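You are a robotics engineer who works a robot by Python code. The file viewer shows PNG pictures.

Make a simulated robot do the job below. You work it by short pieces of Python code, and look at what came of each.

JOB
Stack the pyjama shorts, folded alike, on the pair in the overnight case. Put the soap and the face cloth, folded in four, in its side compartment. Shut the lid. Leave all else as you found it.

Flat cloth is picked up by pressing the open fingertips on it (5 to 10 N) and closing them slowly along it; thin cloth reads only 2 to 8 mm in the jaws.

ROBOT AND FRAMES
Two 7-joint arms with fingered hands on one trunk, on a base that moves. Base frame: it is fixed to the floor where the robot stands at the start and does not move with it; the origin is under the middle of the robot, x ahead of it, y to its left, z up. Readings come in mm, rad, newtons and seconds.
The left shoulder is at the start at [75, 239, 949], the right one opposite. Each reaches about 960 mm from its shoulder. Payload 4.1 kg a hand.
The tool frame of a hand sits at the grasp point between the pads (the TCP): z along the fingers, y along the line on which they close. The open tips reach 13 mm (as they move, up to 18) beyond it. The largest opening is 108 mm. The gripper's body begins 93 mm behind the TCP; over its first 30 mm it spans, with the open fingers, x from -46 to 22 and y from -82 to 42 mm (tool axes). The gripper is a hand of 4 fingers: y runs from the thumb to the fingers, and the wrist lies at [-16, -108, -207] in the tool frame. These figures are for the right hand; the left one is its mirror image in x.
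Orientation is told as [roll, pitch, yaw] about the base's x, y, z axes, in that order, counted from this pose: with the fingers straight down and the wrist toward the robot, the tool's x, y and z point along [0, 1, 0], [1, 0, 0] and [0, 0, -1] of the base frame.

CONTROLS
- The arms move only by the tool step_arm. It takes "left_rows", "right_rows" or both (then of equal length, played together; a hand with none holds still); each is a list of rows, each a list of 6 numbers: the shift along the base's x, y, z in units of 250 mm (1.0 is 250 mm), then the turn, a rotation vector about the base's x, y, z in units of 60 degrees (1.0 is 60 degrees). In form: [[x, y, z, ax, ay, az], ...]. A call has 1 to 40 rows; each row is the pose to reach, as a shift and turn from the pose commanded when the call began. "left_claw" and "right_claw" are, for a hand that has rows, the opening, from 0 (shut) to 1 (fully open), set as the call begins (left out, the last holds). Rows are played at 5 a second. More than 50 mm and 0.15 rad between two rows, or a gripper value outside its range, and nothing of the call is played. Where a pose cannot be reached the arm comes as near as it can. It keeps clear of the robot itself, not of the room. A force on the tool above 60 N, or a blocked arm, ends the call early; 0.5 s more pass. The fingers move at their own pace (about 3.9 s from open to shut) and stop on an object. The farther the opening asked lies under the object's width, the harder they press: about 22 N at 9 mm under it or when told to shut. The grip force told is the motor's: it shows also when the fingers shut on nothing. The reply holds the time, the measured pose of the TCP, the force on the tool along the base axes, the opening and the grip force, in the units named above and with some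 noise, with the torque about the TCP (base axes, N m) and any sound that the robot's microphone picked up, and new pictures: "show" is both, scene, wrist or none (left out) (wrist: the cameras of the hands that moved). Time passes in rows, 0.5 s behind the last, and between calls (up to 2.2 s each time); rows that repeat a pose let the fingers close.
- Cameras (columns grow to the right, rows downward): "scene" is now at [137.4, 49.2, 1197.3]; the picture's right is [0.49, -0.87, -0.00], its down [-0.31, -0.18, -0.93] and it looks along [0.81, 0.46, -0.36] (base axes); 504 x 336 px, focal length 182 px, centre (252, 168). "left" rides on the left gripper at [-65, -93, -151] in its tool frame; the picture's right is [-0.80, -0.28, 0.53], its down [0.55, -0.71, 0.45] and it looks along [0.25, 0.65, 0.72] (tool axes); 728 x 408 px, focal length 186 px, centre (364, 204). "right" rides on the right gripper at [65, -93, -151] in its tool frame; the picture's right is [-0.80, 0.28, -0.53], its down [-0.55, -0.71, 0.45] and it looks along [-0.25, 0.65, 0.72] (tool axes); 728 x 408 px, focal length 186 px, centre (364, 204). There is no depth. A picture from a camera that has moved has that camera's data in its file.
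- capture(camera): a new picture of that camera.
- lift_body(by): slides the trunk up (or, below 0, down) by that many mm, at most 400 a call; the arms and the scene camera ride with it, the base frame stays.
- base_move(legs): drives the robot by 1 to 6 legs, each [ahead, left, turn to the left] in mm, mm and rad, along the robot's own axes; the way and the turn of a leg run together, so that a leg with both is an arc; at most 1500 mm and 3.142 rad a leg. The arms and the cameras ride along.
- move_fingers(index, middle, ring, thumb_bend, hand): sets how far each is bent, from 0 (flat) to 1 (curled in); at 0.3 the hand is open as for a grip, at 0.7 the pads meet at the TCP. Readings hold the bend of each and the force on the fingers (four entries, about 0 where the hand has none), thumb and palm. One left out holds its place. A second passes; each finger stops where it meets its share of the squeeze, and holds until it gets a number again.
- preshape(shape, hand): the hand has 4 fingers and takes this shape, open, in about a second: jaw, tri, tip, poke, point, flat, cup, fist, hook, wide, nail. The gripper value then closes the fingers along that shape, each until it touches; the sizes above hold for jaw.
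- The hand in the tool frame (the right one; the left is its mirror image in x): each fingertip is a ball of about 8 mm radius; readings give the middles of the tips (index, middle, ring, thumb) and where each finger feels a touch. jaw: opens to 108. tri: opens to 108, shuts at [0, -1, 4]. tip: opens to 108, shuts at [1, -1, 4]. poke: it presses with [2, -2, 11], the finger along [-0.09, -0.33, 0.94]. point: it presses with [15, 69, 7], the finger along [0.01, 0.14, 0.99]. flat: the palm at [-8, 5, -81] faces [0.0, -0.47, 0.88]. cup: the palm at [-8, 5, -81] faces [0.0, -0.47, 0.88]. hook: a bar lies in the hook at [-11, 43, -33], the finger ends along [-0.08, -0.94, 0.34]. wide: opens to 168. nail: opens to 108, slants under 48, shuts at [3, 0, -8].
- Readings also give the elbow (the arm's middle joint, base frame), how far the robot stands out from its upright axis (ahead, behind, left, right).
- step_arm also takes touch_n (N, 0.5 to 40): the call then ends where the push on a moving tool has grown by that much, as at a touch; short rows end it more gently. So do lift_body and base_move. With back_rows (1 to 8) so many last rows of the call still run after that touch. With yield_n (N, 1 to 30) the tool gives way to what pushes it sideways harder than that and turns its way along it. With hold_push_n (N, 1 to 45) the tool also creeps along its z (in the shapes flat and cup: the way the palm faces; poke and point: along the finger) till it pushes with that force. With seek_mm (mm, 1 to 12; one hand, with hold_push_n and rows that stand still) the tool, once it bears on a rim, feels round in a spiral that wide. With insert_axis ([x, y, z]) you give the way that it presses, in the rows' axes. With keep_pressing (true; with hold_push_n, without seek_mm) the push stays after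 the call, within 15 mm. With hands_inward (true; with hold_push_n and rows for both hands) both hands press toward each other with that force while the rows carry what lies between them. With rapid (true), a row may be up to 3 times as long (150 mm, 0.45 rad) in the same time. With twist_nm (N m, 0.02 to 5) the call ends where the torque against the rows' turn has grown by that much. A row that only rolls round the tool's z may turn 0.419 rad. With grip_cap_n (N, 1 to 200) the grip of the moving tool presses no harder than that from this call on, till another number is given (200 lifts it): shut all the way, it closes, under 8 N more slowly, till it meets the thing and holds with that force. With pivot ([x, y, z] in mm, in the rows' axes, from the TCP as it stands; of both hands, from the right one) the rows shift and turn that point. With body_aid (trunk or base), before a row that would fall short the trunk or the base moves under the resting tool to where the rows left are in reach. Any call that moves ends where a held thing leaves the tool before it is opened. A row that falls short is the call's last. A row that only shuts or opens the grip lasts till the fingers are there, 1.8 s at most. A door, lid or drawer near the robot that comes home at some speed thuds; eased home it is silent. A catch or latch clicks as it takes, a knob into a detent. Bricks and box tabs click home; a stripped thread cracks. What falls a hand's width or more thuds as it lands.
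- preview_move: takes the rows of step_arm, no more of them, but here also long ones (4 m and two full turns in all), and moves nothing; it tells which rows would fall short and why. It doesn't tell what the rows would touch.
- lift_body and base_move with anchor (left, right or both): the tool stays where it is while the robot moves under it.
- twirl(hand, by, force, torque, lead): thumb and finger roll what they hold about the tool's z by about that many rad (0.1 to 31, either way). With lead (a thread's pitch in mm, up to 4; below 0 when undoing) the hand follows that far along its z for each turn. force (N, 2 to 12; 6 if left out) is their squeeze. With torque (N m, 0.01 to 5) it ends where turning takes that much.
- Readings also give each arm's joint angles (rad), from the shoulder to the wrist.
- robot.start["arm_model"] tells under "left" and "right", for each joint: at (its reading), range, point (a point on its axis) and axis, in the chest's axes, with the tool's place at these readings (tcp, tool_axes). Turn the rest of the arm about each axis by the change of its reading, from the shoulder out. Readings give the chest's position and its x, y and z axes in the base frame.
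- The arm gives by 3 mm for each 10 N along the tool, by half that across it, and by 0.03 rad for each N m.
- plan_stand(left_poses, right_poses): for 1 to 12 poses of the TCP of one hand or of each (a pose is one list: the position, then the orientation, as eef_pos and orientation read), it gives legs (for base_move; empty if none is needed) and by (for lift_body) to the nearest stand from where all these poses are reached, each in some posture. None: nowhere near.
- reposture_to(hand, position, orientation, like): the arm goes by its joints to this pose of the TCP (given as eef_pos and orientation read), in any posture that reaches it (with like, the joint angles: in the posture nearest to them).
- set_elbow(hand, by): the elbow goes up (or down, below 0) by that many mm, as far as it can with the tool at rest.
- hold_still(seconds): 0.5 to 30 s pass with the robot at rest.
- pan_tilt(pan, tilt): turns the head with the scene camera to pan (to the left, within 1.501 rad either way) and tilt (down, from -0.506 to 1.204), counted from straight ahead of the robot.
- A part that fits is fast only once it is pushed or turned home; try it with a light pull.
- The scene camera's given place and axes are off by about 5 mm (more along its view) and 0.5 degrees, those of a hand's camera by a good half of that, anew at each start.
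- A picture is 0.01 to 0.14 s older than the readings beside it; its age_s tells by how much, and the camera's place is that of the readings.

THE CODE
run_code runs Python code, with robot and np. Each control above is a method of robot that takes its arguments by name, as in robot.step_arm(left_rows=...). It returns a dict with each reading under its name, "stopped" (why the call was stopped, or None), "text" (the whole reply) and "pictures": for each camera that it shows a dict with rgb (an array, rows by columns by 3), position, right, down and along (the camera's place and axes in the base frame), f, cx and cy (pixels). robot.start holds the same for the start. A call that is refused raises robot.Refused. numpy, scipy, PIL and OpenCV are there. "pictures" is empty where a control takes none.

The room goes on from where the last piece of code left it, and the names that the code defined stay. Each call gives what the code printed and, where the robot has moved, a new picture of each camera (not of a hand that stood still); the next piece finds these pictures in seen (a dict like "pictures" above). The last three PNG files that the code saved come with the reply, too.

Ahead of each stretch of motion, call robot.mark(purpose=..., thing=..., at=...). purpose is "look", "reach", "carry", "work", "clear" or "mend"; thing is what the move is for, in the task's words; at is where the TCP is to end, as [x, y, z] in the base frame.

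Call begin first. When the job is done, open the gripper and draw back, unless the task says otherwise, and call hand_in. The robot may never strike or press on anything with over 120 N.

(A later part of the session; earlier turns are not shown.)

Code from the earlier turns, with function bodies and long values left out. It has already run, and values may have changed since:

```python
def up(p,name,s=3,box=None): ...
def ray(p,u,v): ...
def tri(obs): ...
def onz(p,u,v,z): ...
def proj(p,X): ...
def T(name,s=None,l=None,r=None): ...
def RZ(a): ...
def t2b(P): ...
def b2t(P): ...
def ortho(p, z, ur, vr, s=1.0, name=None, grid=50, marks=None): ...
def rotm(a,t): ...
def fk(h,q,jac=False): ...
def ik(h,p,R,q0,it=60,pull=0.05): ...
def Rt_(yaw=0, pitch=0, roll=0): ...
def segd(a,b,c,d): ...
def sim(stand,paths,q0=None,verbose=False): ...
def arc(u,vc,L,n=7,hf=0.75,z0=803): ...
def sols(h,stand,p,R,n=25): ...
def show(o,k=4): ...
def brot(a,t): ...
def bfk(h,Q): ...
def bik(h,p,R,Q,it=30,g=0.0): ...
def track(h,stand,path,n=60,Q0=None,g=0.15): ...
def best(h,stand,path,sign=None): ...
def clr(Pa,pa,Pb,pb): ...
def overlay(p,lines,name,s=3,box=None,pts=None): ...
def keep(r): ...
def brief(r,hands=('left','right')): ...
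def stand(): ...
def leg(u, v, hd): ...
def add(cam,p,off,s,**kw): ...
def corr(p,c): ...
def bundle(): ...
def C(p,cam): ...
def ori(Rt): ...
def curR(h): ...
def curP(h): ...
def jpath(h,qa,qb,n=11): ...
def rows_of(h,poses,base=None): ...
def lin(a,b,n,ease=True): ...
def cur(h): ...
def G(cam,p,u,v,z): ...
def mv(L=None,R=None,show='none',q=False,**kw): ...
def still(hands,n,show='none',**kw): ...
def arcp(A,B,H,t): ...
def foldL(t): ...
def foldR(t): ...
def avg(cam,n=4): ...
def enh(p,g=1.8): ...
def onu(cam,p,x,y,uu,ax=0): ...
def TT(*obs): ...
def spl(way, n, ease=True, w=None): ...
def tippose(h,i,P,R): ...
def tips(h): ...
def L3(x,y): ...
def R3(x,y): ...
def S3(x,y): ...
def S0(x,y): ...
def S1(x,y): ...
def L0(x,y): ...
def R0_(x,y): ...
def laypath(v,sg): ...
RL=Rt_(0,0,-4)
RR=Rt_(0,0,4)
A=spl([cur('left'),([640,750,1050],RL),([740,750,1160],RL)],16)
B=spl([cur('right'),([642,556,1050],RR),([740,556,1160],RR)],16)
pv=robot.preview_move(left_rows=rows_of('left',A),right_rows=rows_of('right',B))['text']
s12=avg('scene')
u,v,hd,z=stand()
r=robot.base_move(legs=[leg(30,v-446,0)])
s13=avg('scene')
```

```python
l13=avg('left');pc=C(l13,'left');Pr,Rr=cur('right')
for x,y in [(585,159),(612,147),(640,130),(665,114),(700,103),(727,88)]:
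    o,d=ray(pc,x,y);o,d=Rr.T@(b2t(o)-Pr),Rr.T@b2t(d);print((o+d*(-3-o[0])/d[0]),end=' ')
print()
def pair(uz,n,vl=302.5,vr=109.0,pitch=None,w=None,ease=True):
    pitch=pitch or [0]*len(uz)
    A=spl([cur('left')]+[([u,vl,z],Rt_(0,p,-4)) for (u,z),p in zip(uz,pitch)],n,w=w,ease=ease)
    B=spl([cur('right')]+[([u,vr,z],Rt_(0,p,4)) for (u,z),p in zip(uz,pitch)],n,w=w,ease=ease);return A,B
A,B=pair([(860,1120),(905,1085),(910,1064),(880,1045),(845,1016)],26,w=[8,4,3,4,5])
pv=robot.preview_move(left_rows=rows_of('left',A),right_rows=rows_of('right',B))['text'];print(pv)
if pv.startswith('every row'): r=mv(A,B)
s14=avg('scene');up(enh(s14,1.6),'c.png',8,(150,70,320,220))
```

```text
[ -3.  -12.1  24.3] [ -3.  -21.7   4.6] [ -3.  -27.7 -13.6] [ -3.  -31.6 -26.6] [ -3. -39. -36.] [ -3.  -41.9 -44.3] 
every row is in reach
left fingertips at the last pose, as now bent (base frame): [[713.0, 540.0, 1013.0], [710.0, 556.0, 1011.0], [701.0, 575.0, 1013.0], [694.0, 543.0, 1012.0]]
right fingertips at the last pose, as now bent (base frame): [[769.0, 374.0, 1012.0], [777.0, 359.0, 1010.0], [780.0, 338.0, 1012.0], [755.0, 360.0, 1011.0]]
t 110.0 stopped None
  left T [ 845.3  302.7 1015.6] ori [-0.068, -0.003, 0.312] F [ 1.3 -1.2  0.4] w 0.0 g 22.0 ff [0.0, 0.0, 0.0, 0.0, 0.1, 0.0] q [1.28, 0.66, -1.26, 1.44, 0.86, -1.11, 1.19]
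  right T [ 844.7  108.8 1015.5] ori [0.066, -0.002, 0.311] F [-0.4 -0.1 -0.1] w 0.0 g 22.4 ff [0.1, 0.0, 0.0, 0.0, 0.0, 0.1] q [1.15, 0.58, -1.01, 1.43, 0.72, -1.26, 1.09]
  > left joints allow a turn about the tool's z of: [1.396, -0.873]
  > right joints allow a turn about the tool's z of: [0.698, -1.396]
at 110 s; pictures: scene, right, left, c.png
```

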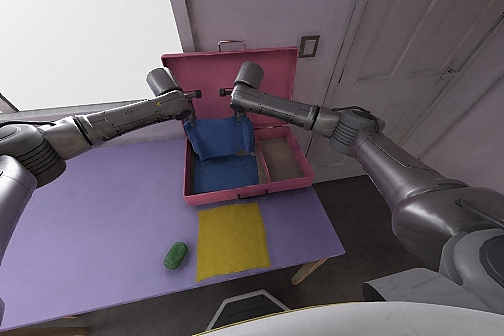

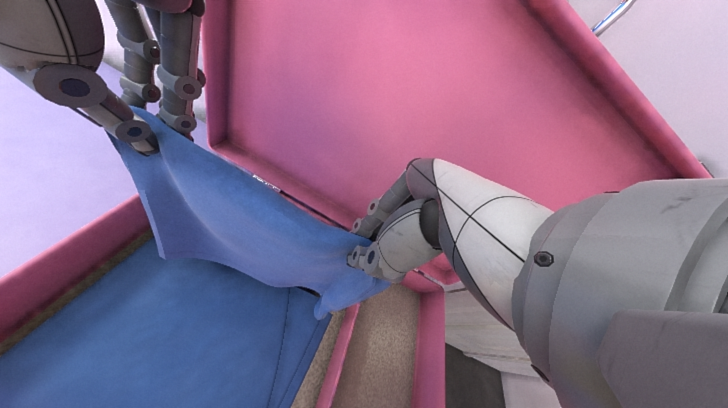

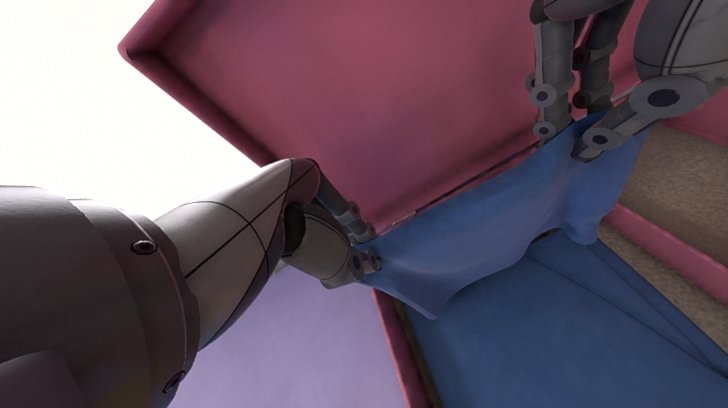

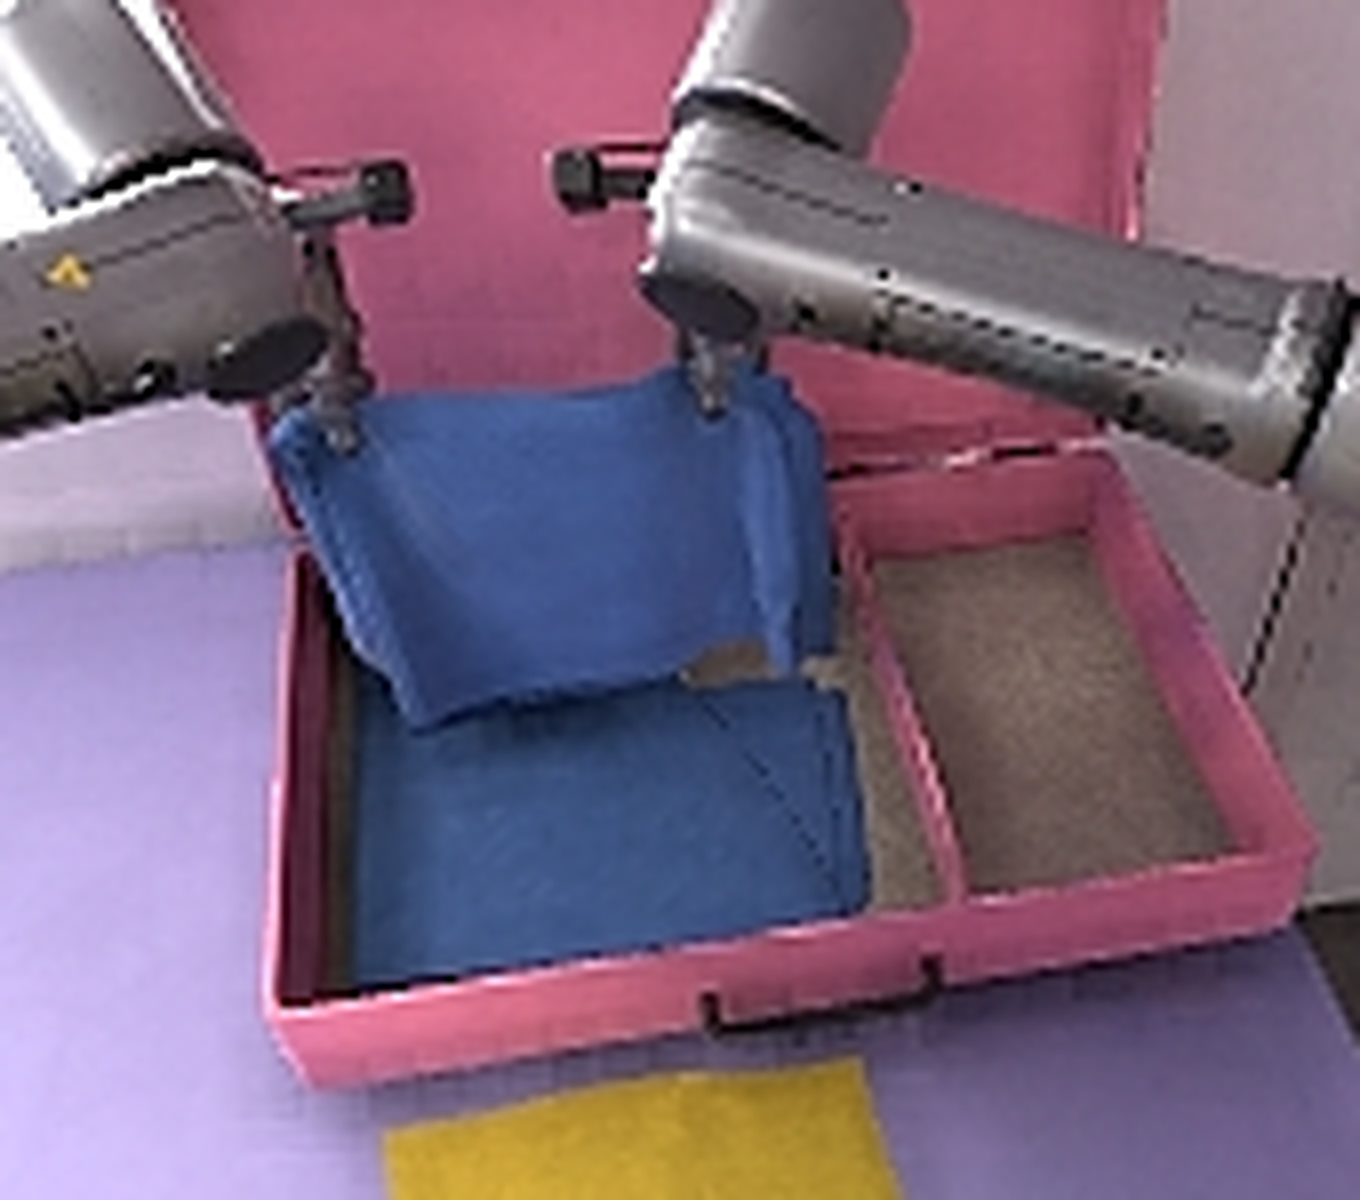

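```python
l14,r14=avg('left'),avg('right')
print('hem left',TT(('right',r14,163,258),('left',l14,436,319),('scene',s14,150+420/8,70+730/8)))
print('hem right flap',TT(('right',r14,317,319),('left',l14,588,244),('scene',s14,150+785/8,70+675/8)))
up(enh(l14,1.7),'a.png',4,(340,90,700,370));up(enh(r14,1.3),'b.png',4,(80,90,440,370))
```

```text
hem left (array([787.1, 298.1, 840.8]), [1.8, 2.8, 1.1])
hem right flap (array([796. ,  77.1, 833.8]), [4.4, 3.1, 1.5])
at 111 s; pictures: a.png, b.png
```

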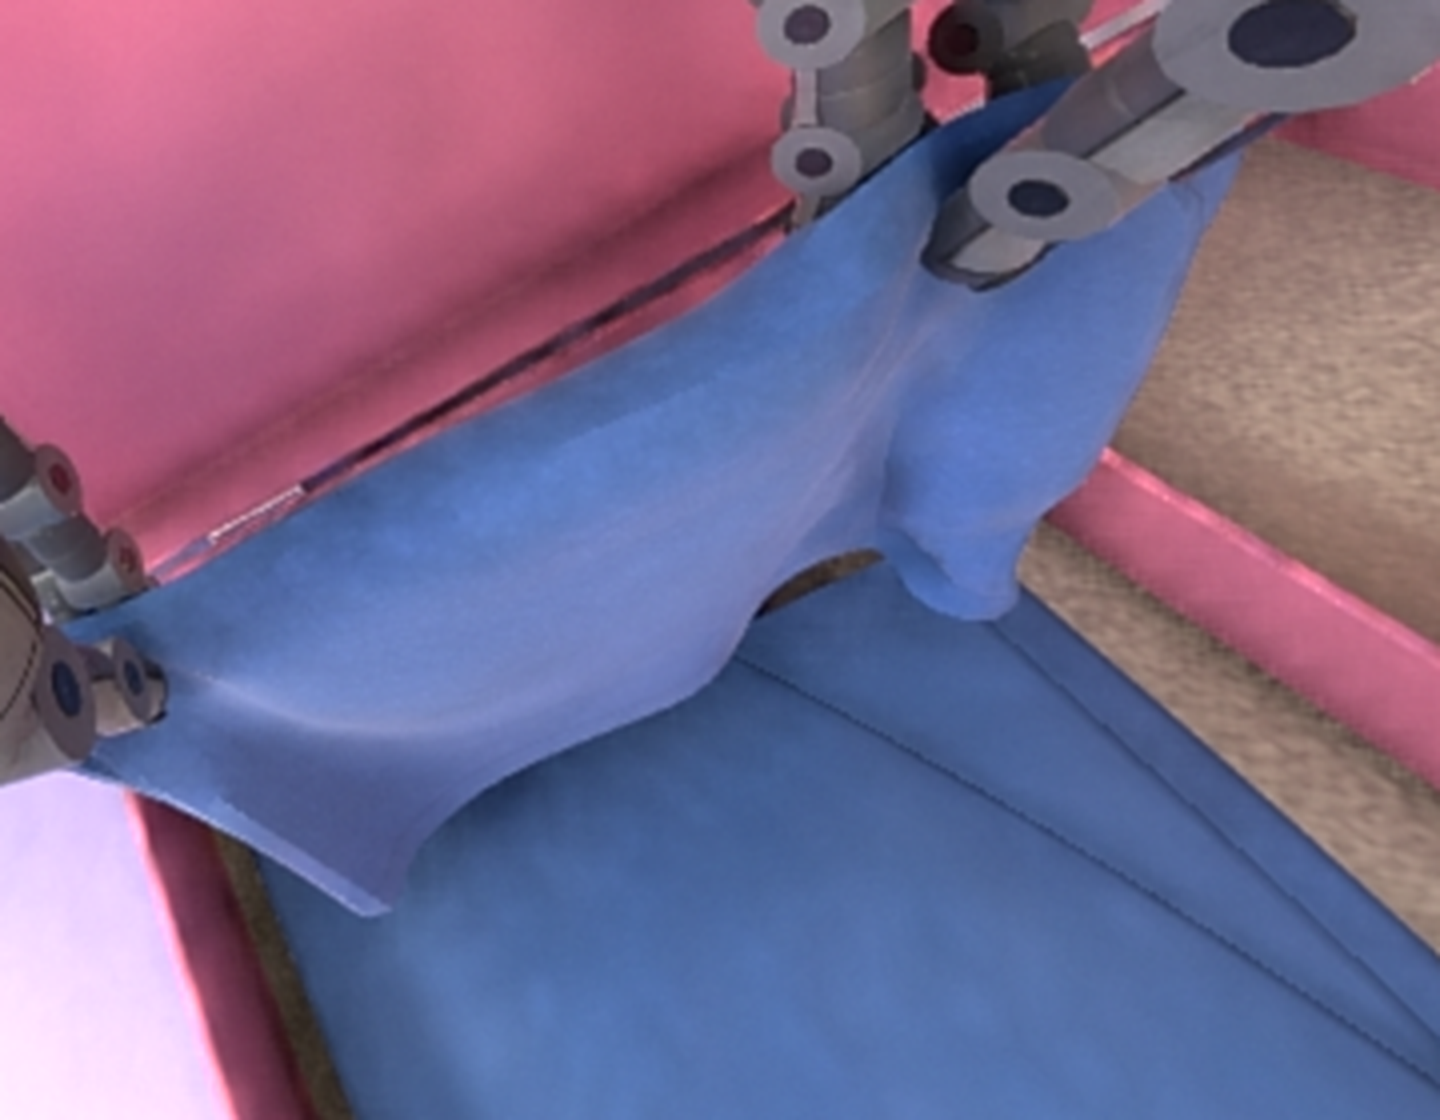

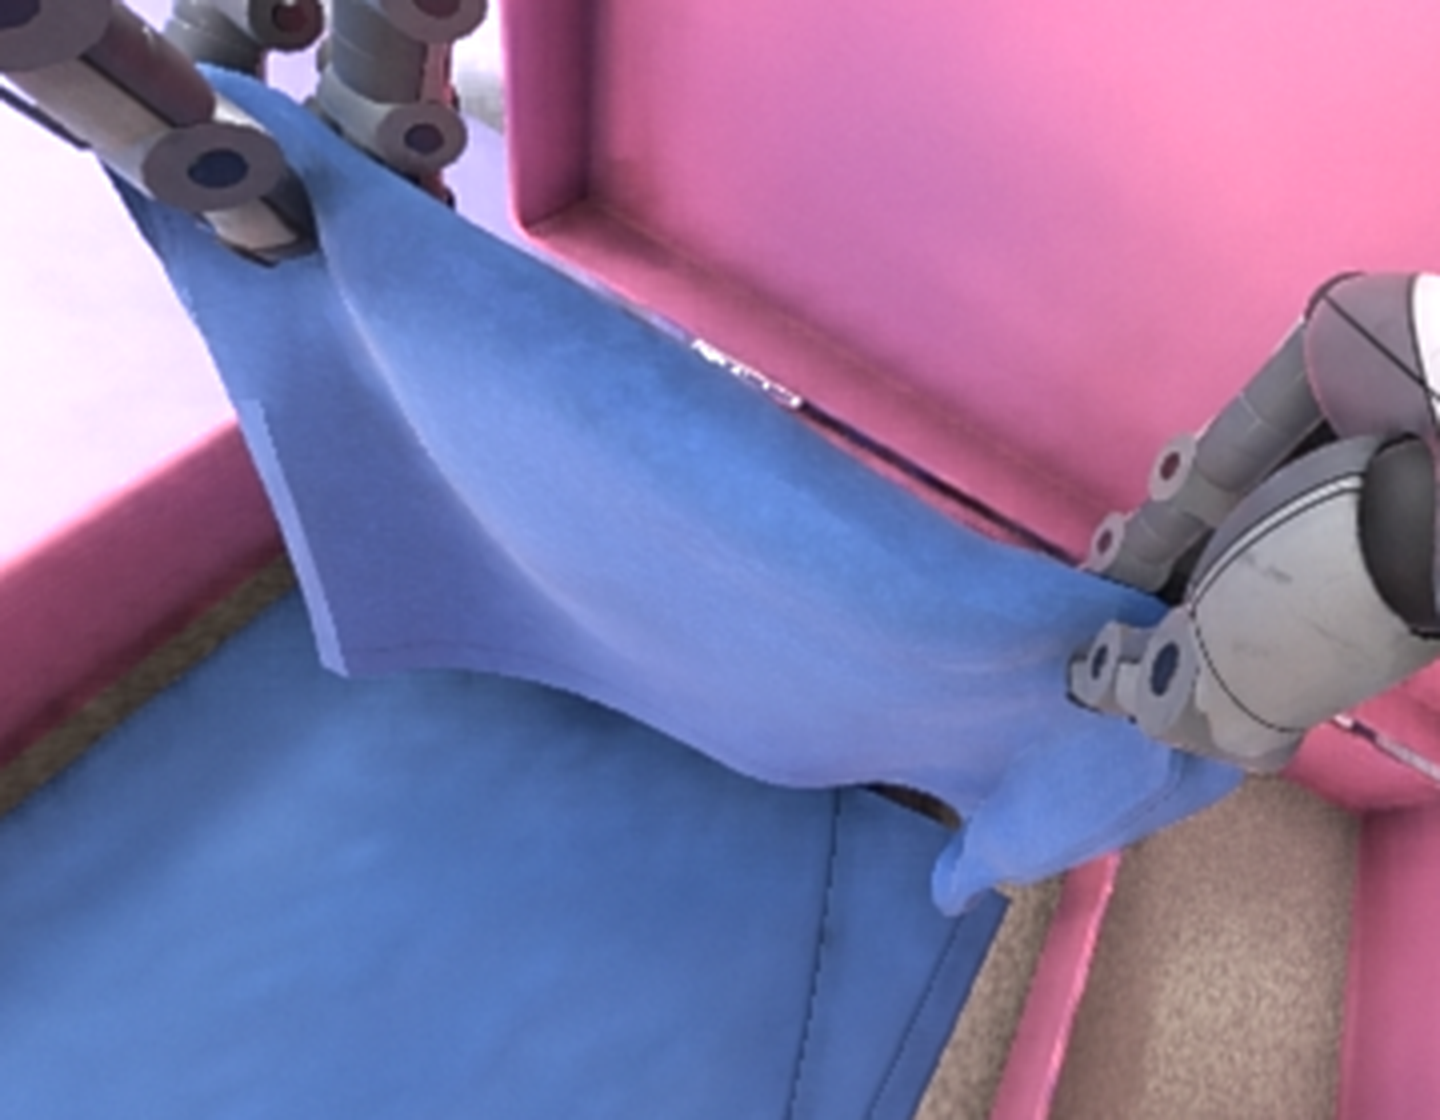

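```python
A,B=pair([(840,992),(815,973),(770,937),(745,912)],12)
r=mv(A,B)
s14=avg('scene');up(enh(s14,1.6),'c.png',8,(150,70,320,220))
l14,r14=avg('left'),avg('right')
up(enh(l14,1.7),'a.png',4,(340,90,700,370));up(enh(r14,1.3),'b.png',4,(80,90,440,370))
```

```text
t 114.4 stopped None
  left T [744.7 302.1 912.1] ori [-0.073, 0.007, 0.312] F [-1.  -2.   1.5] w 0.0 g 22.0 ff [0.0, 0.0, 0.0, 0.1, 0.1, 0.0] q [1.05, 0.72, -1.31, 1.73, 0.58, -1.15, 1.43]
  right T [745.4 108.5 912. ] ori [0.077, 0.005, 0.319] F [0.2 0.7 0.3] w 0.0 g 22.2 ff [0.1, 0.0, 0.0, 0.0, 0.0, 0.1] q [0.91, 0.64, -1.09, 1.72, 0.5, -1.27, 1.28]
  > left joints allow a turn about the tool's z of: [0.873, -0.873]
  > right joints allow a turn about the tool's z of: [0.873, -2.269]
at 114 s; pictures: scene, right, left, c.png, a.png, b.png
```

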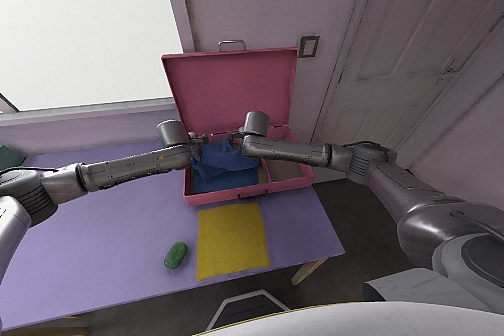

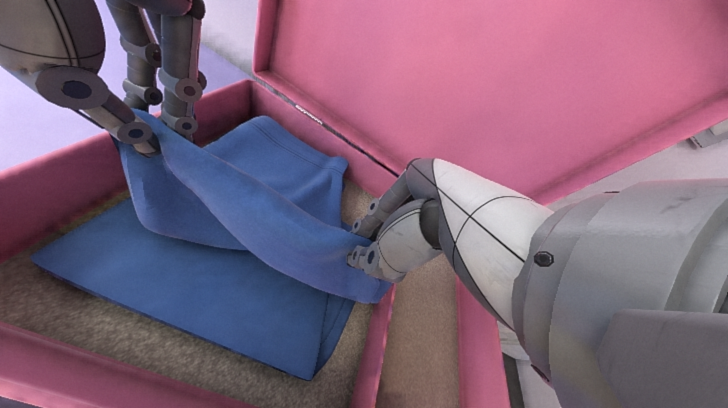

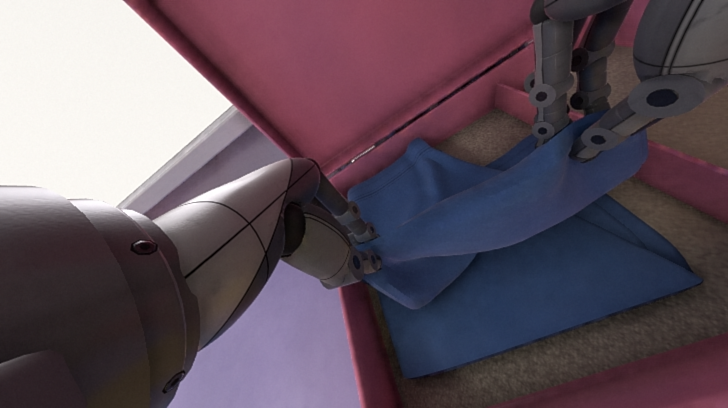

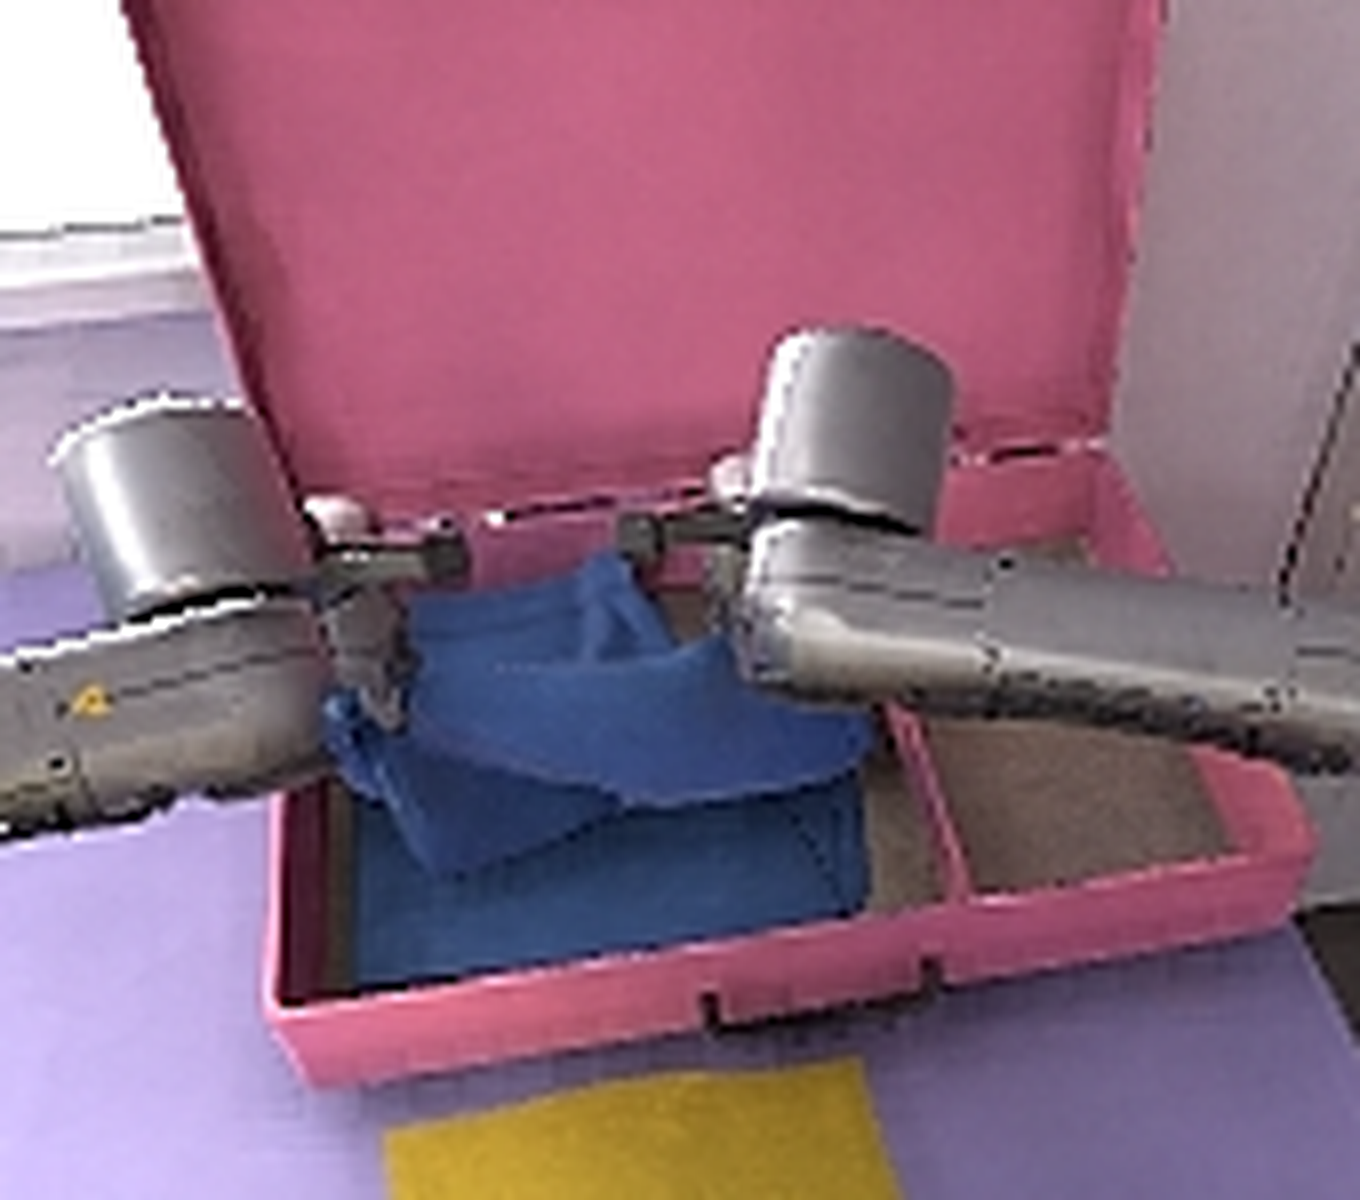

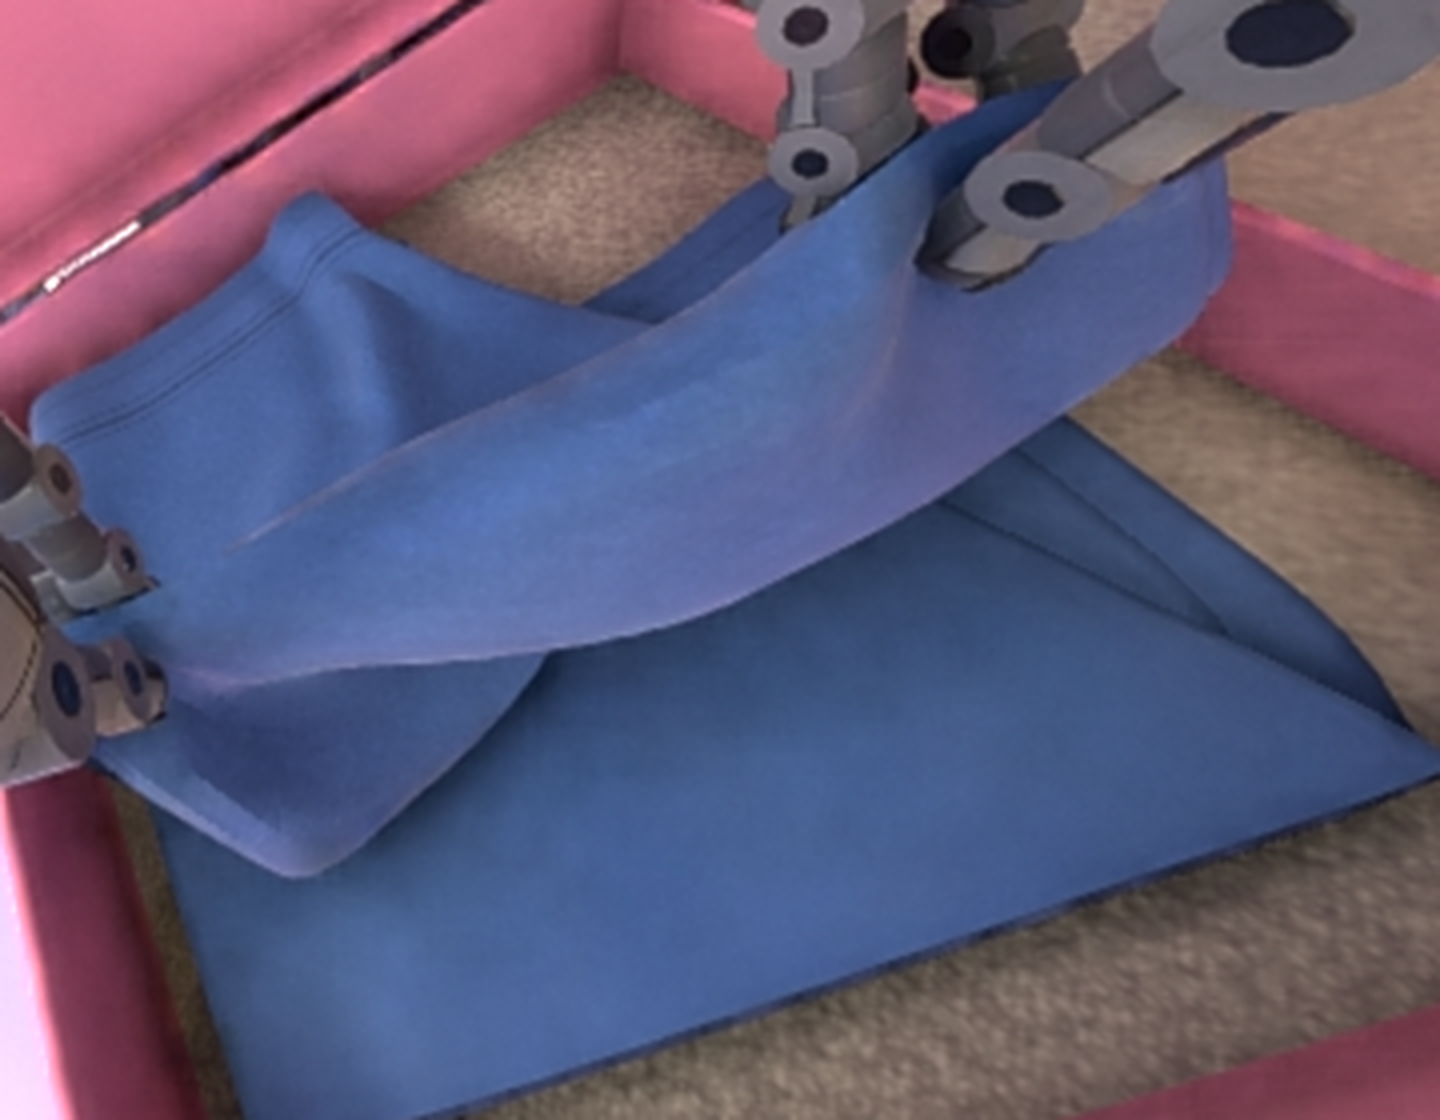

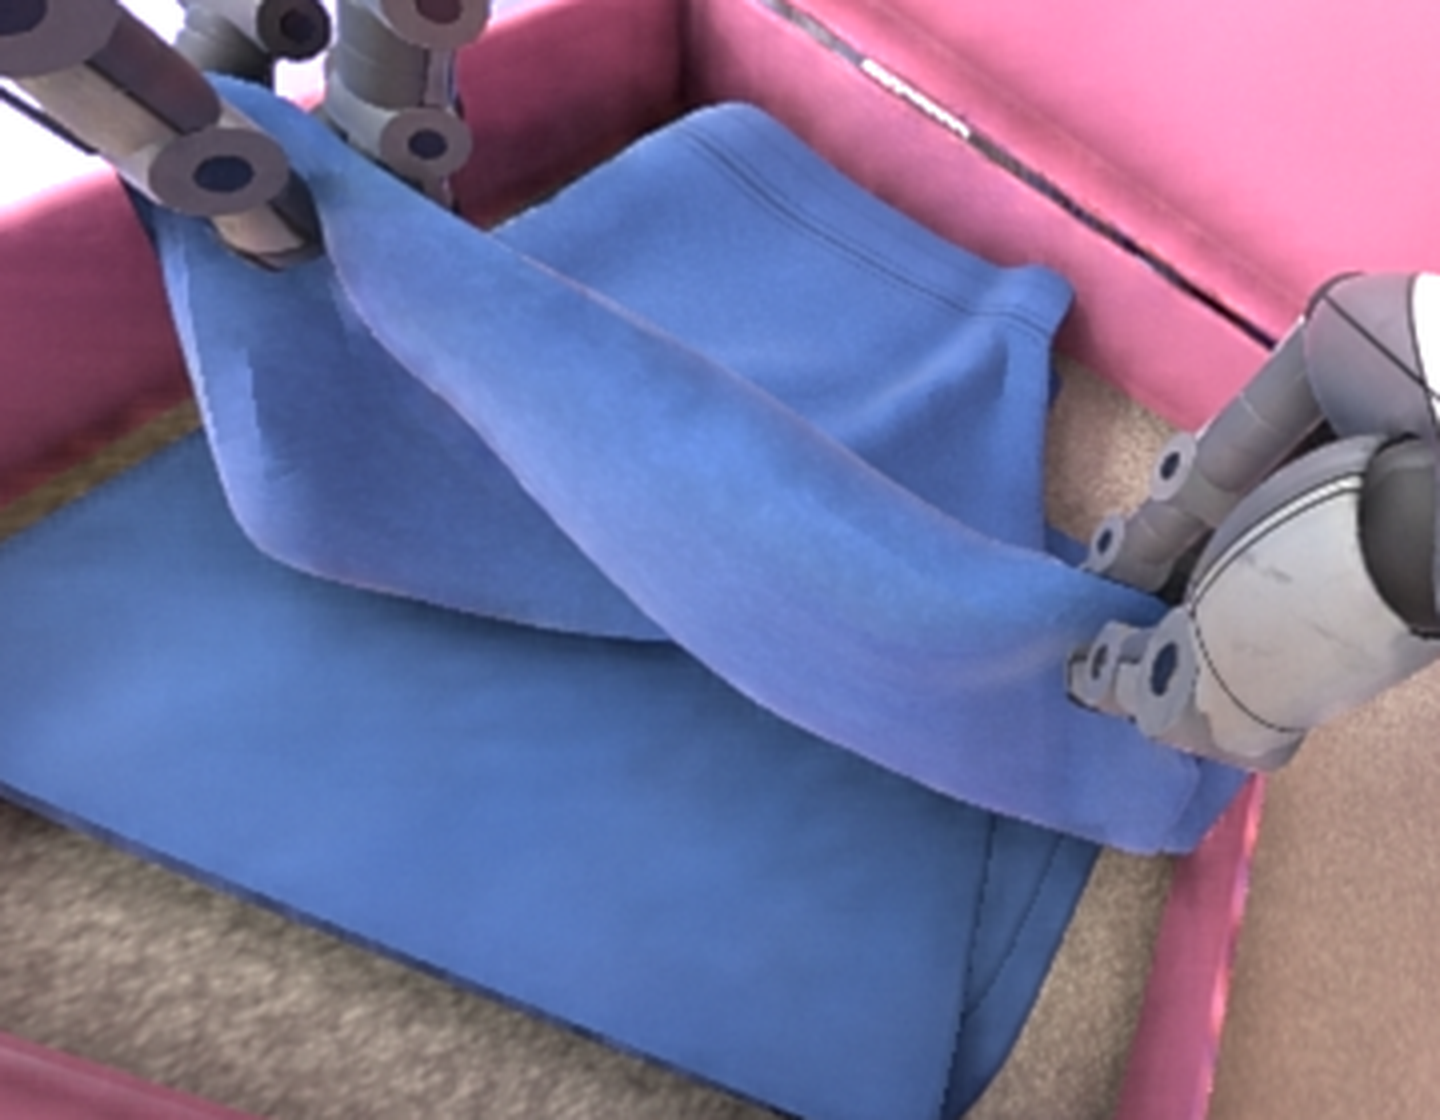

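```python
print('bulge',TT(('right',r14,80+265/4,90+550/4),('left',l14,340+300/4,90+878/4),('scene',s14,150+440/8,70+878/8)))
print('waist L',TT(('right',r14,80+740/4,90+102/4),('left',l14,340+35/4,90+400/4)))
print('waist R',TT(('right',r14,80+1050/4,90+270/4),('left',l14,340+315/4,90+192/4),('scene',s14,150+612/8,70+553/8)))
print('model FL',G('right',r14,31,259,801),G('left',l14,403,378,801),'FR',G('right',r14,311,380,799),G('left',l14,703,282,799))
```

```text
bulge (array([693.9, 298.4, 819.9]), [1.3, 6.1, 5.2])
waist L (array([947.8, 339.6, 803.3]), [0.8, 0.8])
waist R (array([925.3, 172.3, 839.8]), [2.6, 1.4, 2.5])
model FL [641.4 343.7 801. ] [640.9 352.1 801. ] FR [632.3  71.7 799. ] [632.1  79.9 799. ]
at 114 s; pictures: none, as the robot has not moved
```

```python
A,B=pair([(700,878),(668,848),(655,830)],12)
r=mv(A,B)
s14=avg('scene');up(enh(s14,1.6),'c.png',8,(150,90,320,240))
l14,r14=avg('left'),avg('right')
up(enh(l14,1.7),'a.png',3.5,(300,0,728,370));up(enh(r14,1.3),'b.png',3.5,(0,0,440,370))
```

```text
t 117.3 stopped None
  left T [654.5 303.  831.5] ori [-0.07, -0.003, 0.319] F [ 2.1 -0.8  3.3] w 0.0 g 21.8 ff [0.0, 0.0, 0.1, 0.1, 0.0, 0.0] q [0.86, 0.74, -1.4, 1.87, 0.3, -1.19, 1.6]
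  right T [655.2 109.5 831.5] ori [0.066, -0.002, 0.309] F [ 1.8 -0.3  3.1] w 0.0 g 22.4 ff [0.0, 0.0, 0.0, 0.0, 0.0, 0.1] q [0.7, 0.64, -1.18, 1.86, 0.25, -1.29, 1.41]
  > left joints allow a turn about the tool's z of: [6.283, -0.873]
  > right joints allow a turn about the tool's z of: [0.873, -1.222]
at 117 s; pictures: scene, right, left, c.png, a.png, b.png
```

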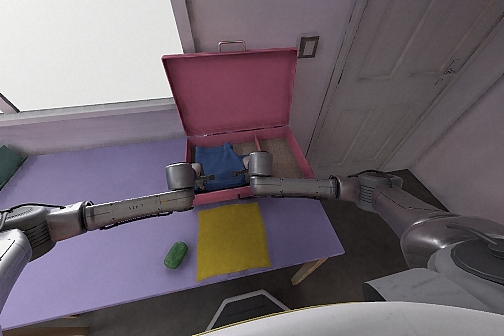

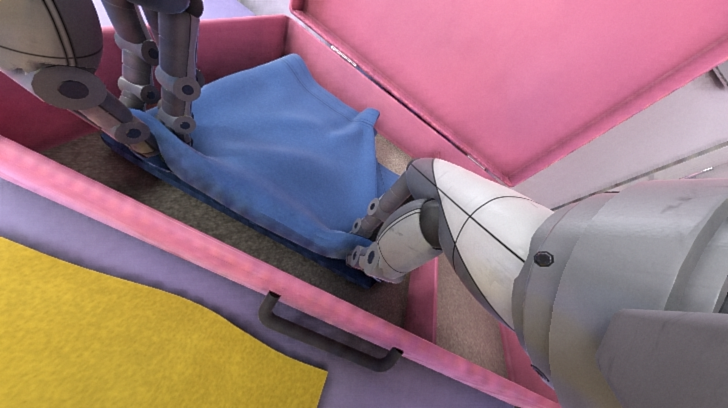

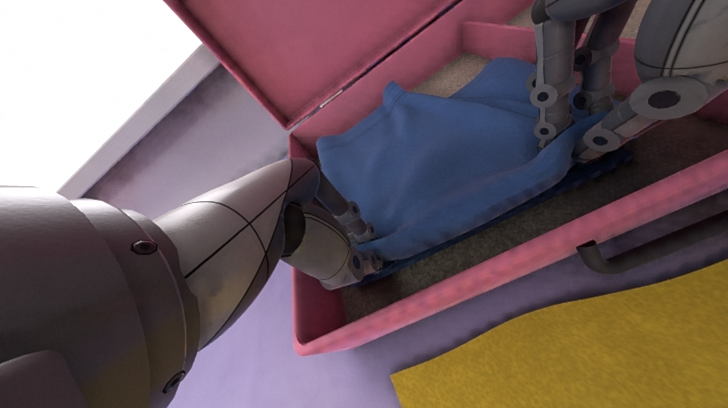

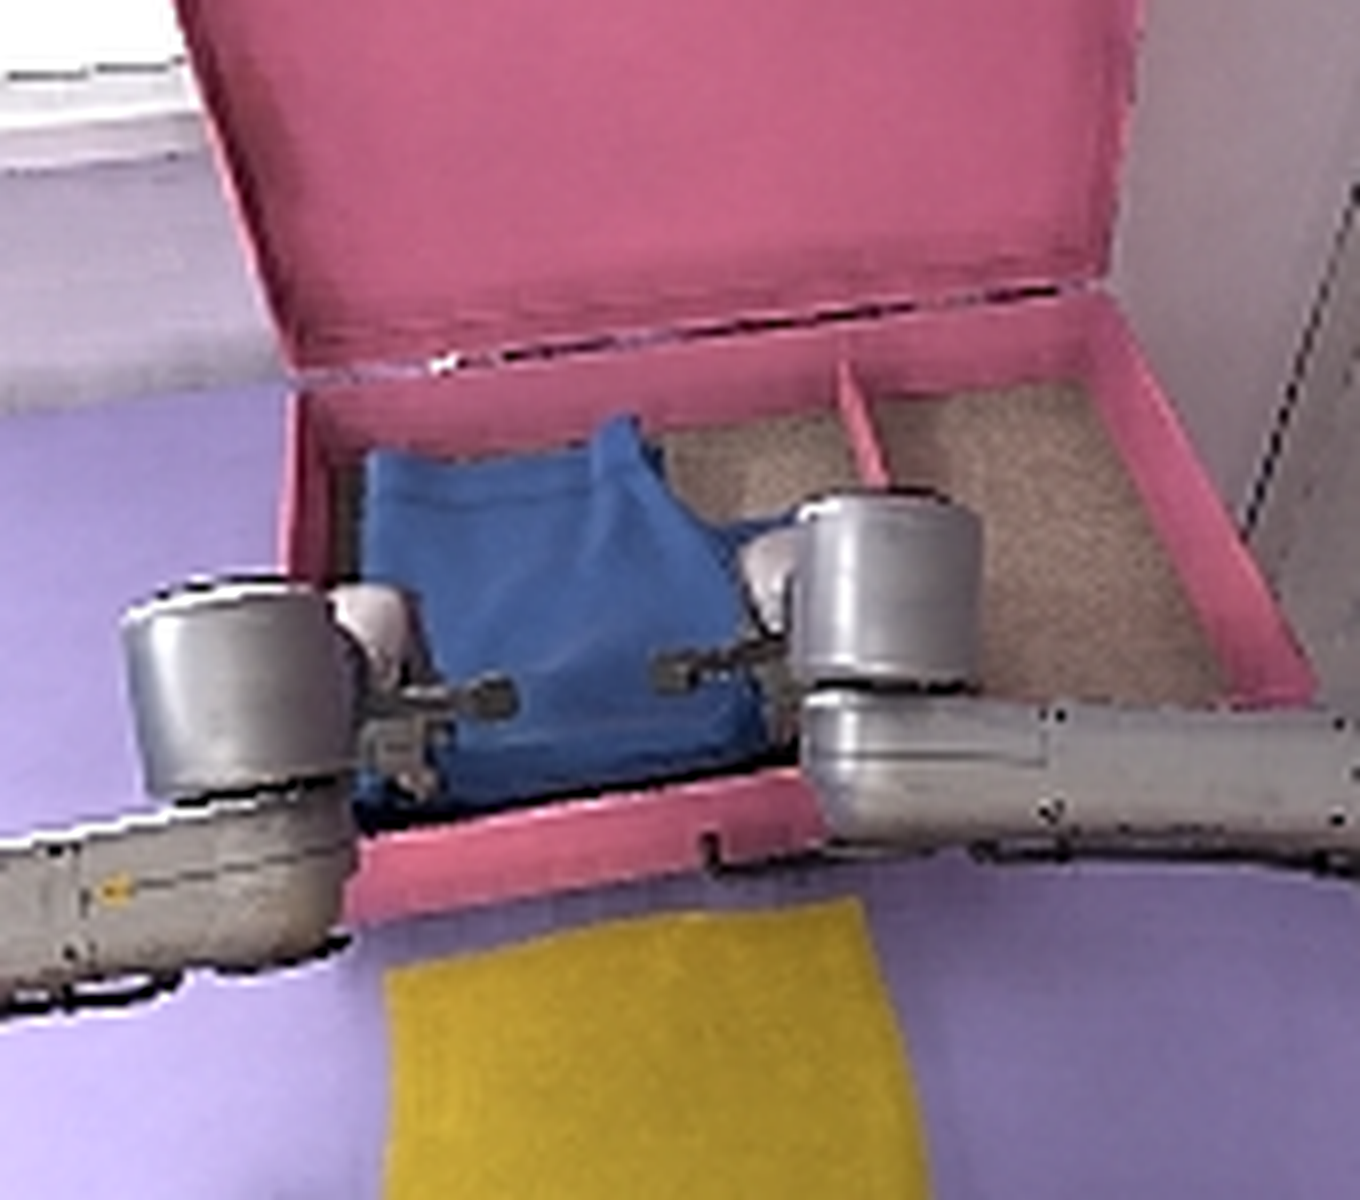

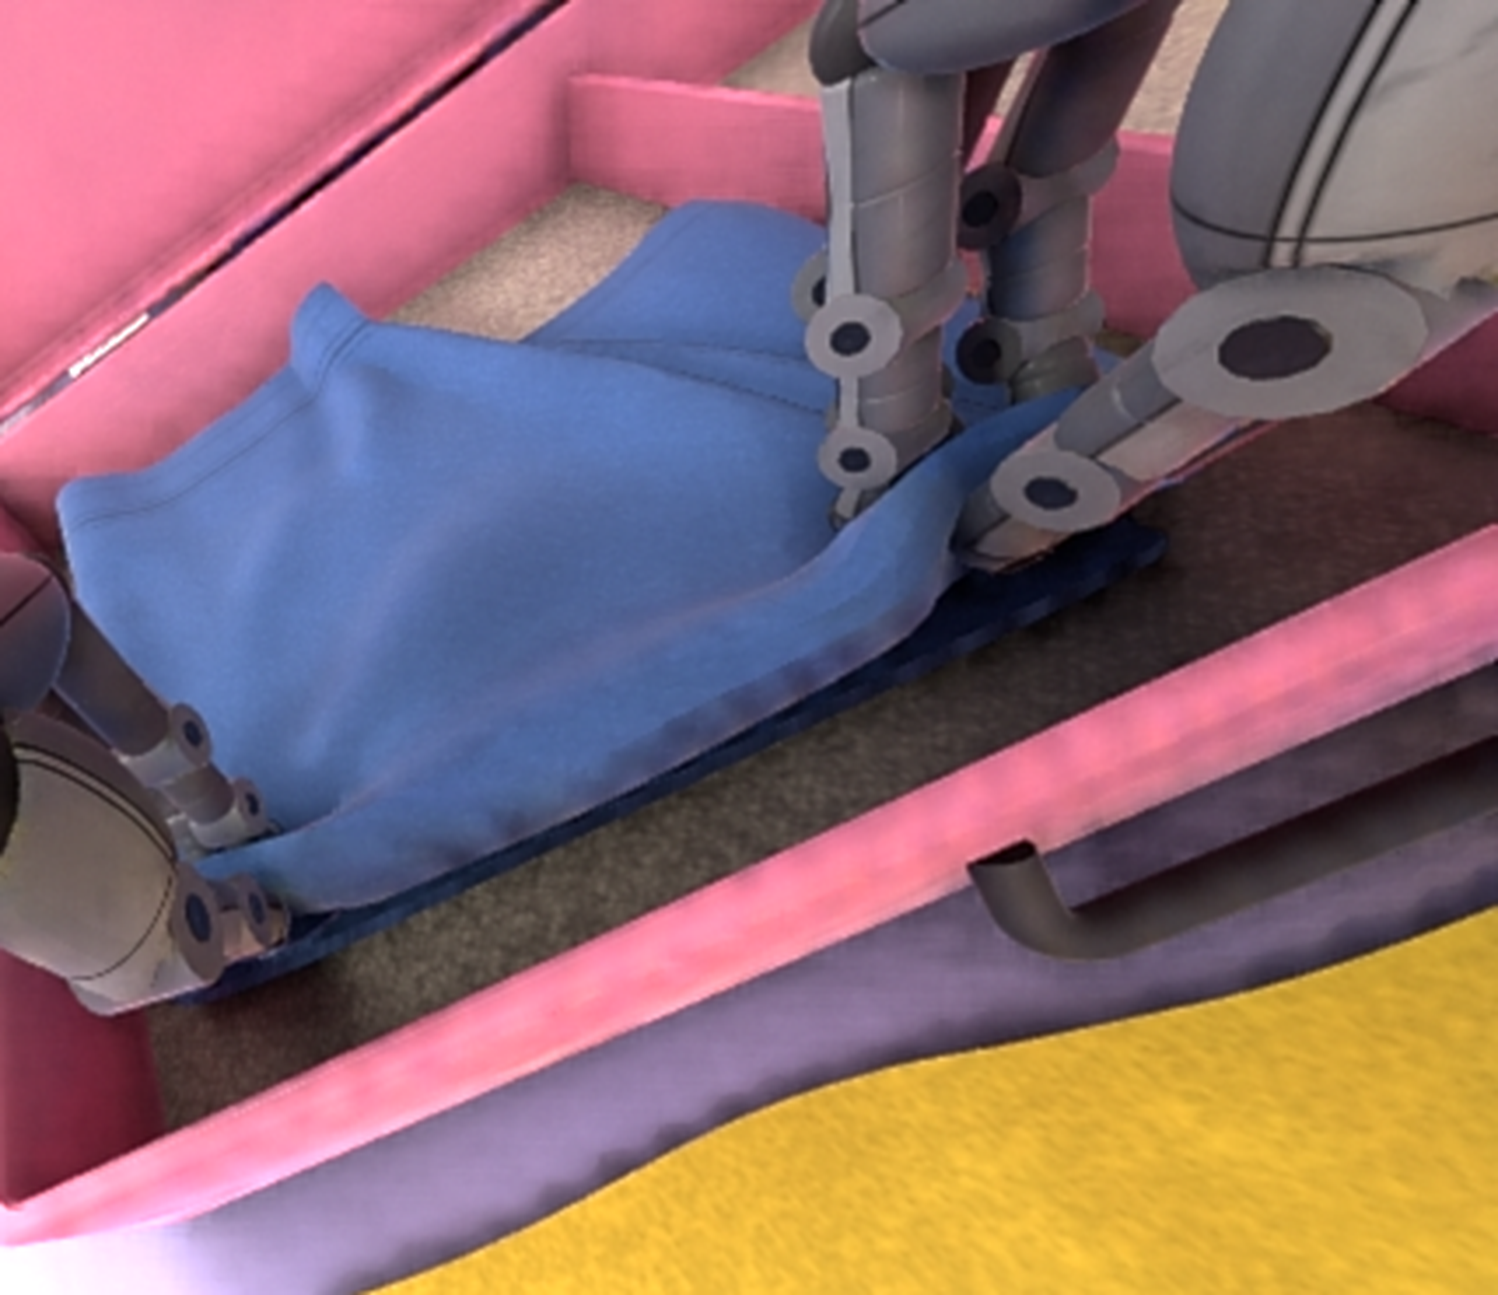

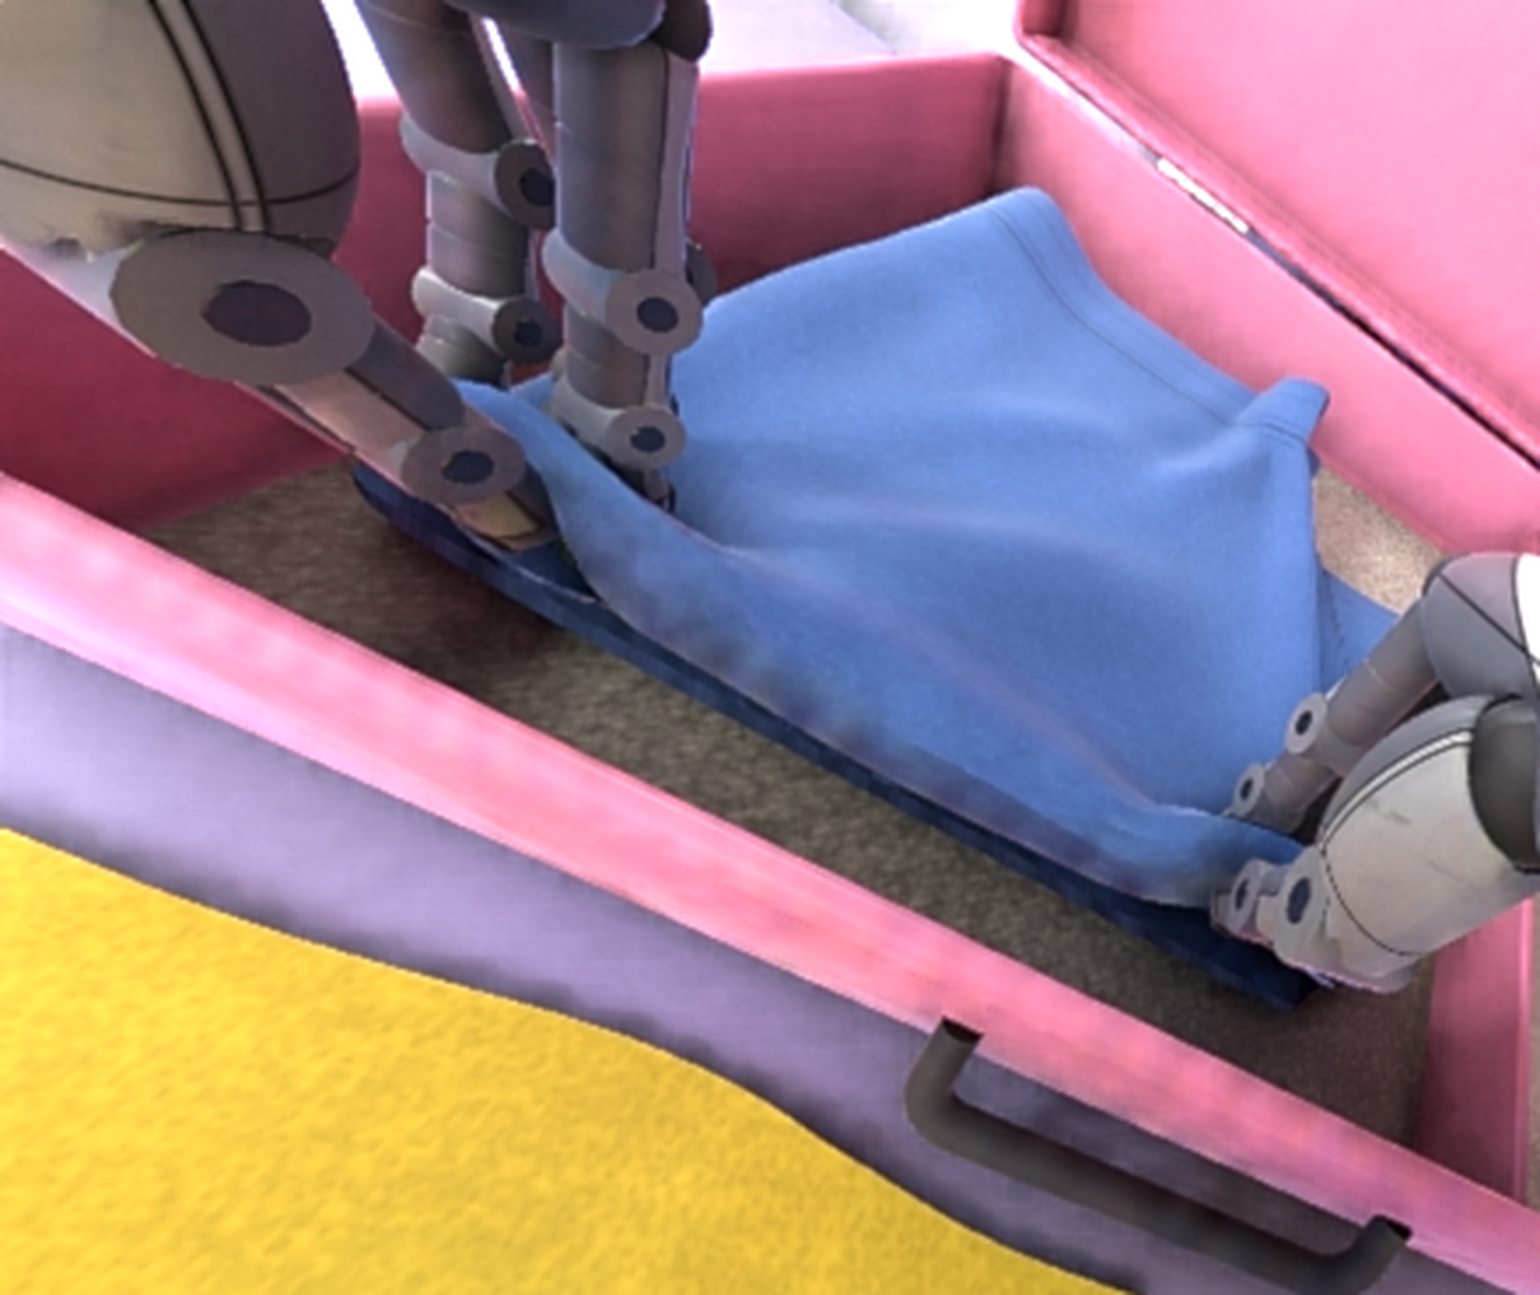

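```python
robot.mark(purpose="clear",thing="pyjama shorts",at=t2b([650,109,900]).tolist())
A,B=pair([(656,833),(655,850),(650,900)],14,w=[6,3,5],ease=False)
r=mv(A,B,left_claw=0.3,right_claw=0.3)
s14=avg('scene');up(enh(s14,1.6),'c.png',8,(150,90,320,240))
l14,r14=avg('left'),avg('right')
up(enh(l14,1.7),'a.png',3.5,(300,30,728,408));up(enh(r14,1.3),'b.png',3.5,(0,30,440,408))
```

```text
t 120.6 stopped None
  left T [650.2 302.3 898.9] ori [-0.07, -0.002, 0.311] F [-1.1 -0.4  0.5] w 31.9 g 0.0 ff [0.1, 0.0, 0.0, 0.0, 0.0, 0.0] q [0.94, 0.8, -1.35, 2.02, 0.42, -1.3, 1.58]
  right T [649.5 108.6 898.7] ori [0.075, 0.0, 0.318] F [ 1.5  0.4 -1. ] w 31.9 g 0.0 ff [0.0, 0.0, 0.0, 0.1, 0.0, 0.1] q [0.77, 0.7, -1.12, 2.01, 0.36, -1.42, 1.4]
  > left joints allow a turn about the tool's z of: [1.047, -1.571]
  > right joints allow a turn about the tool's z of: [1.571, -4.189]
at 121 s; pictures: scene, right, left, c.png, a.png, b.png
```

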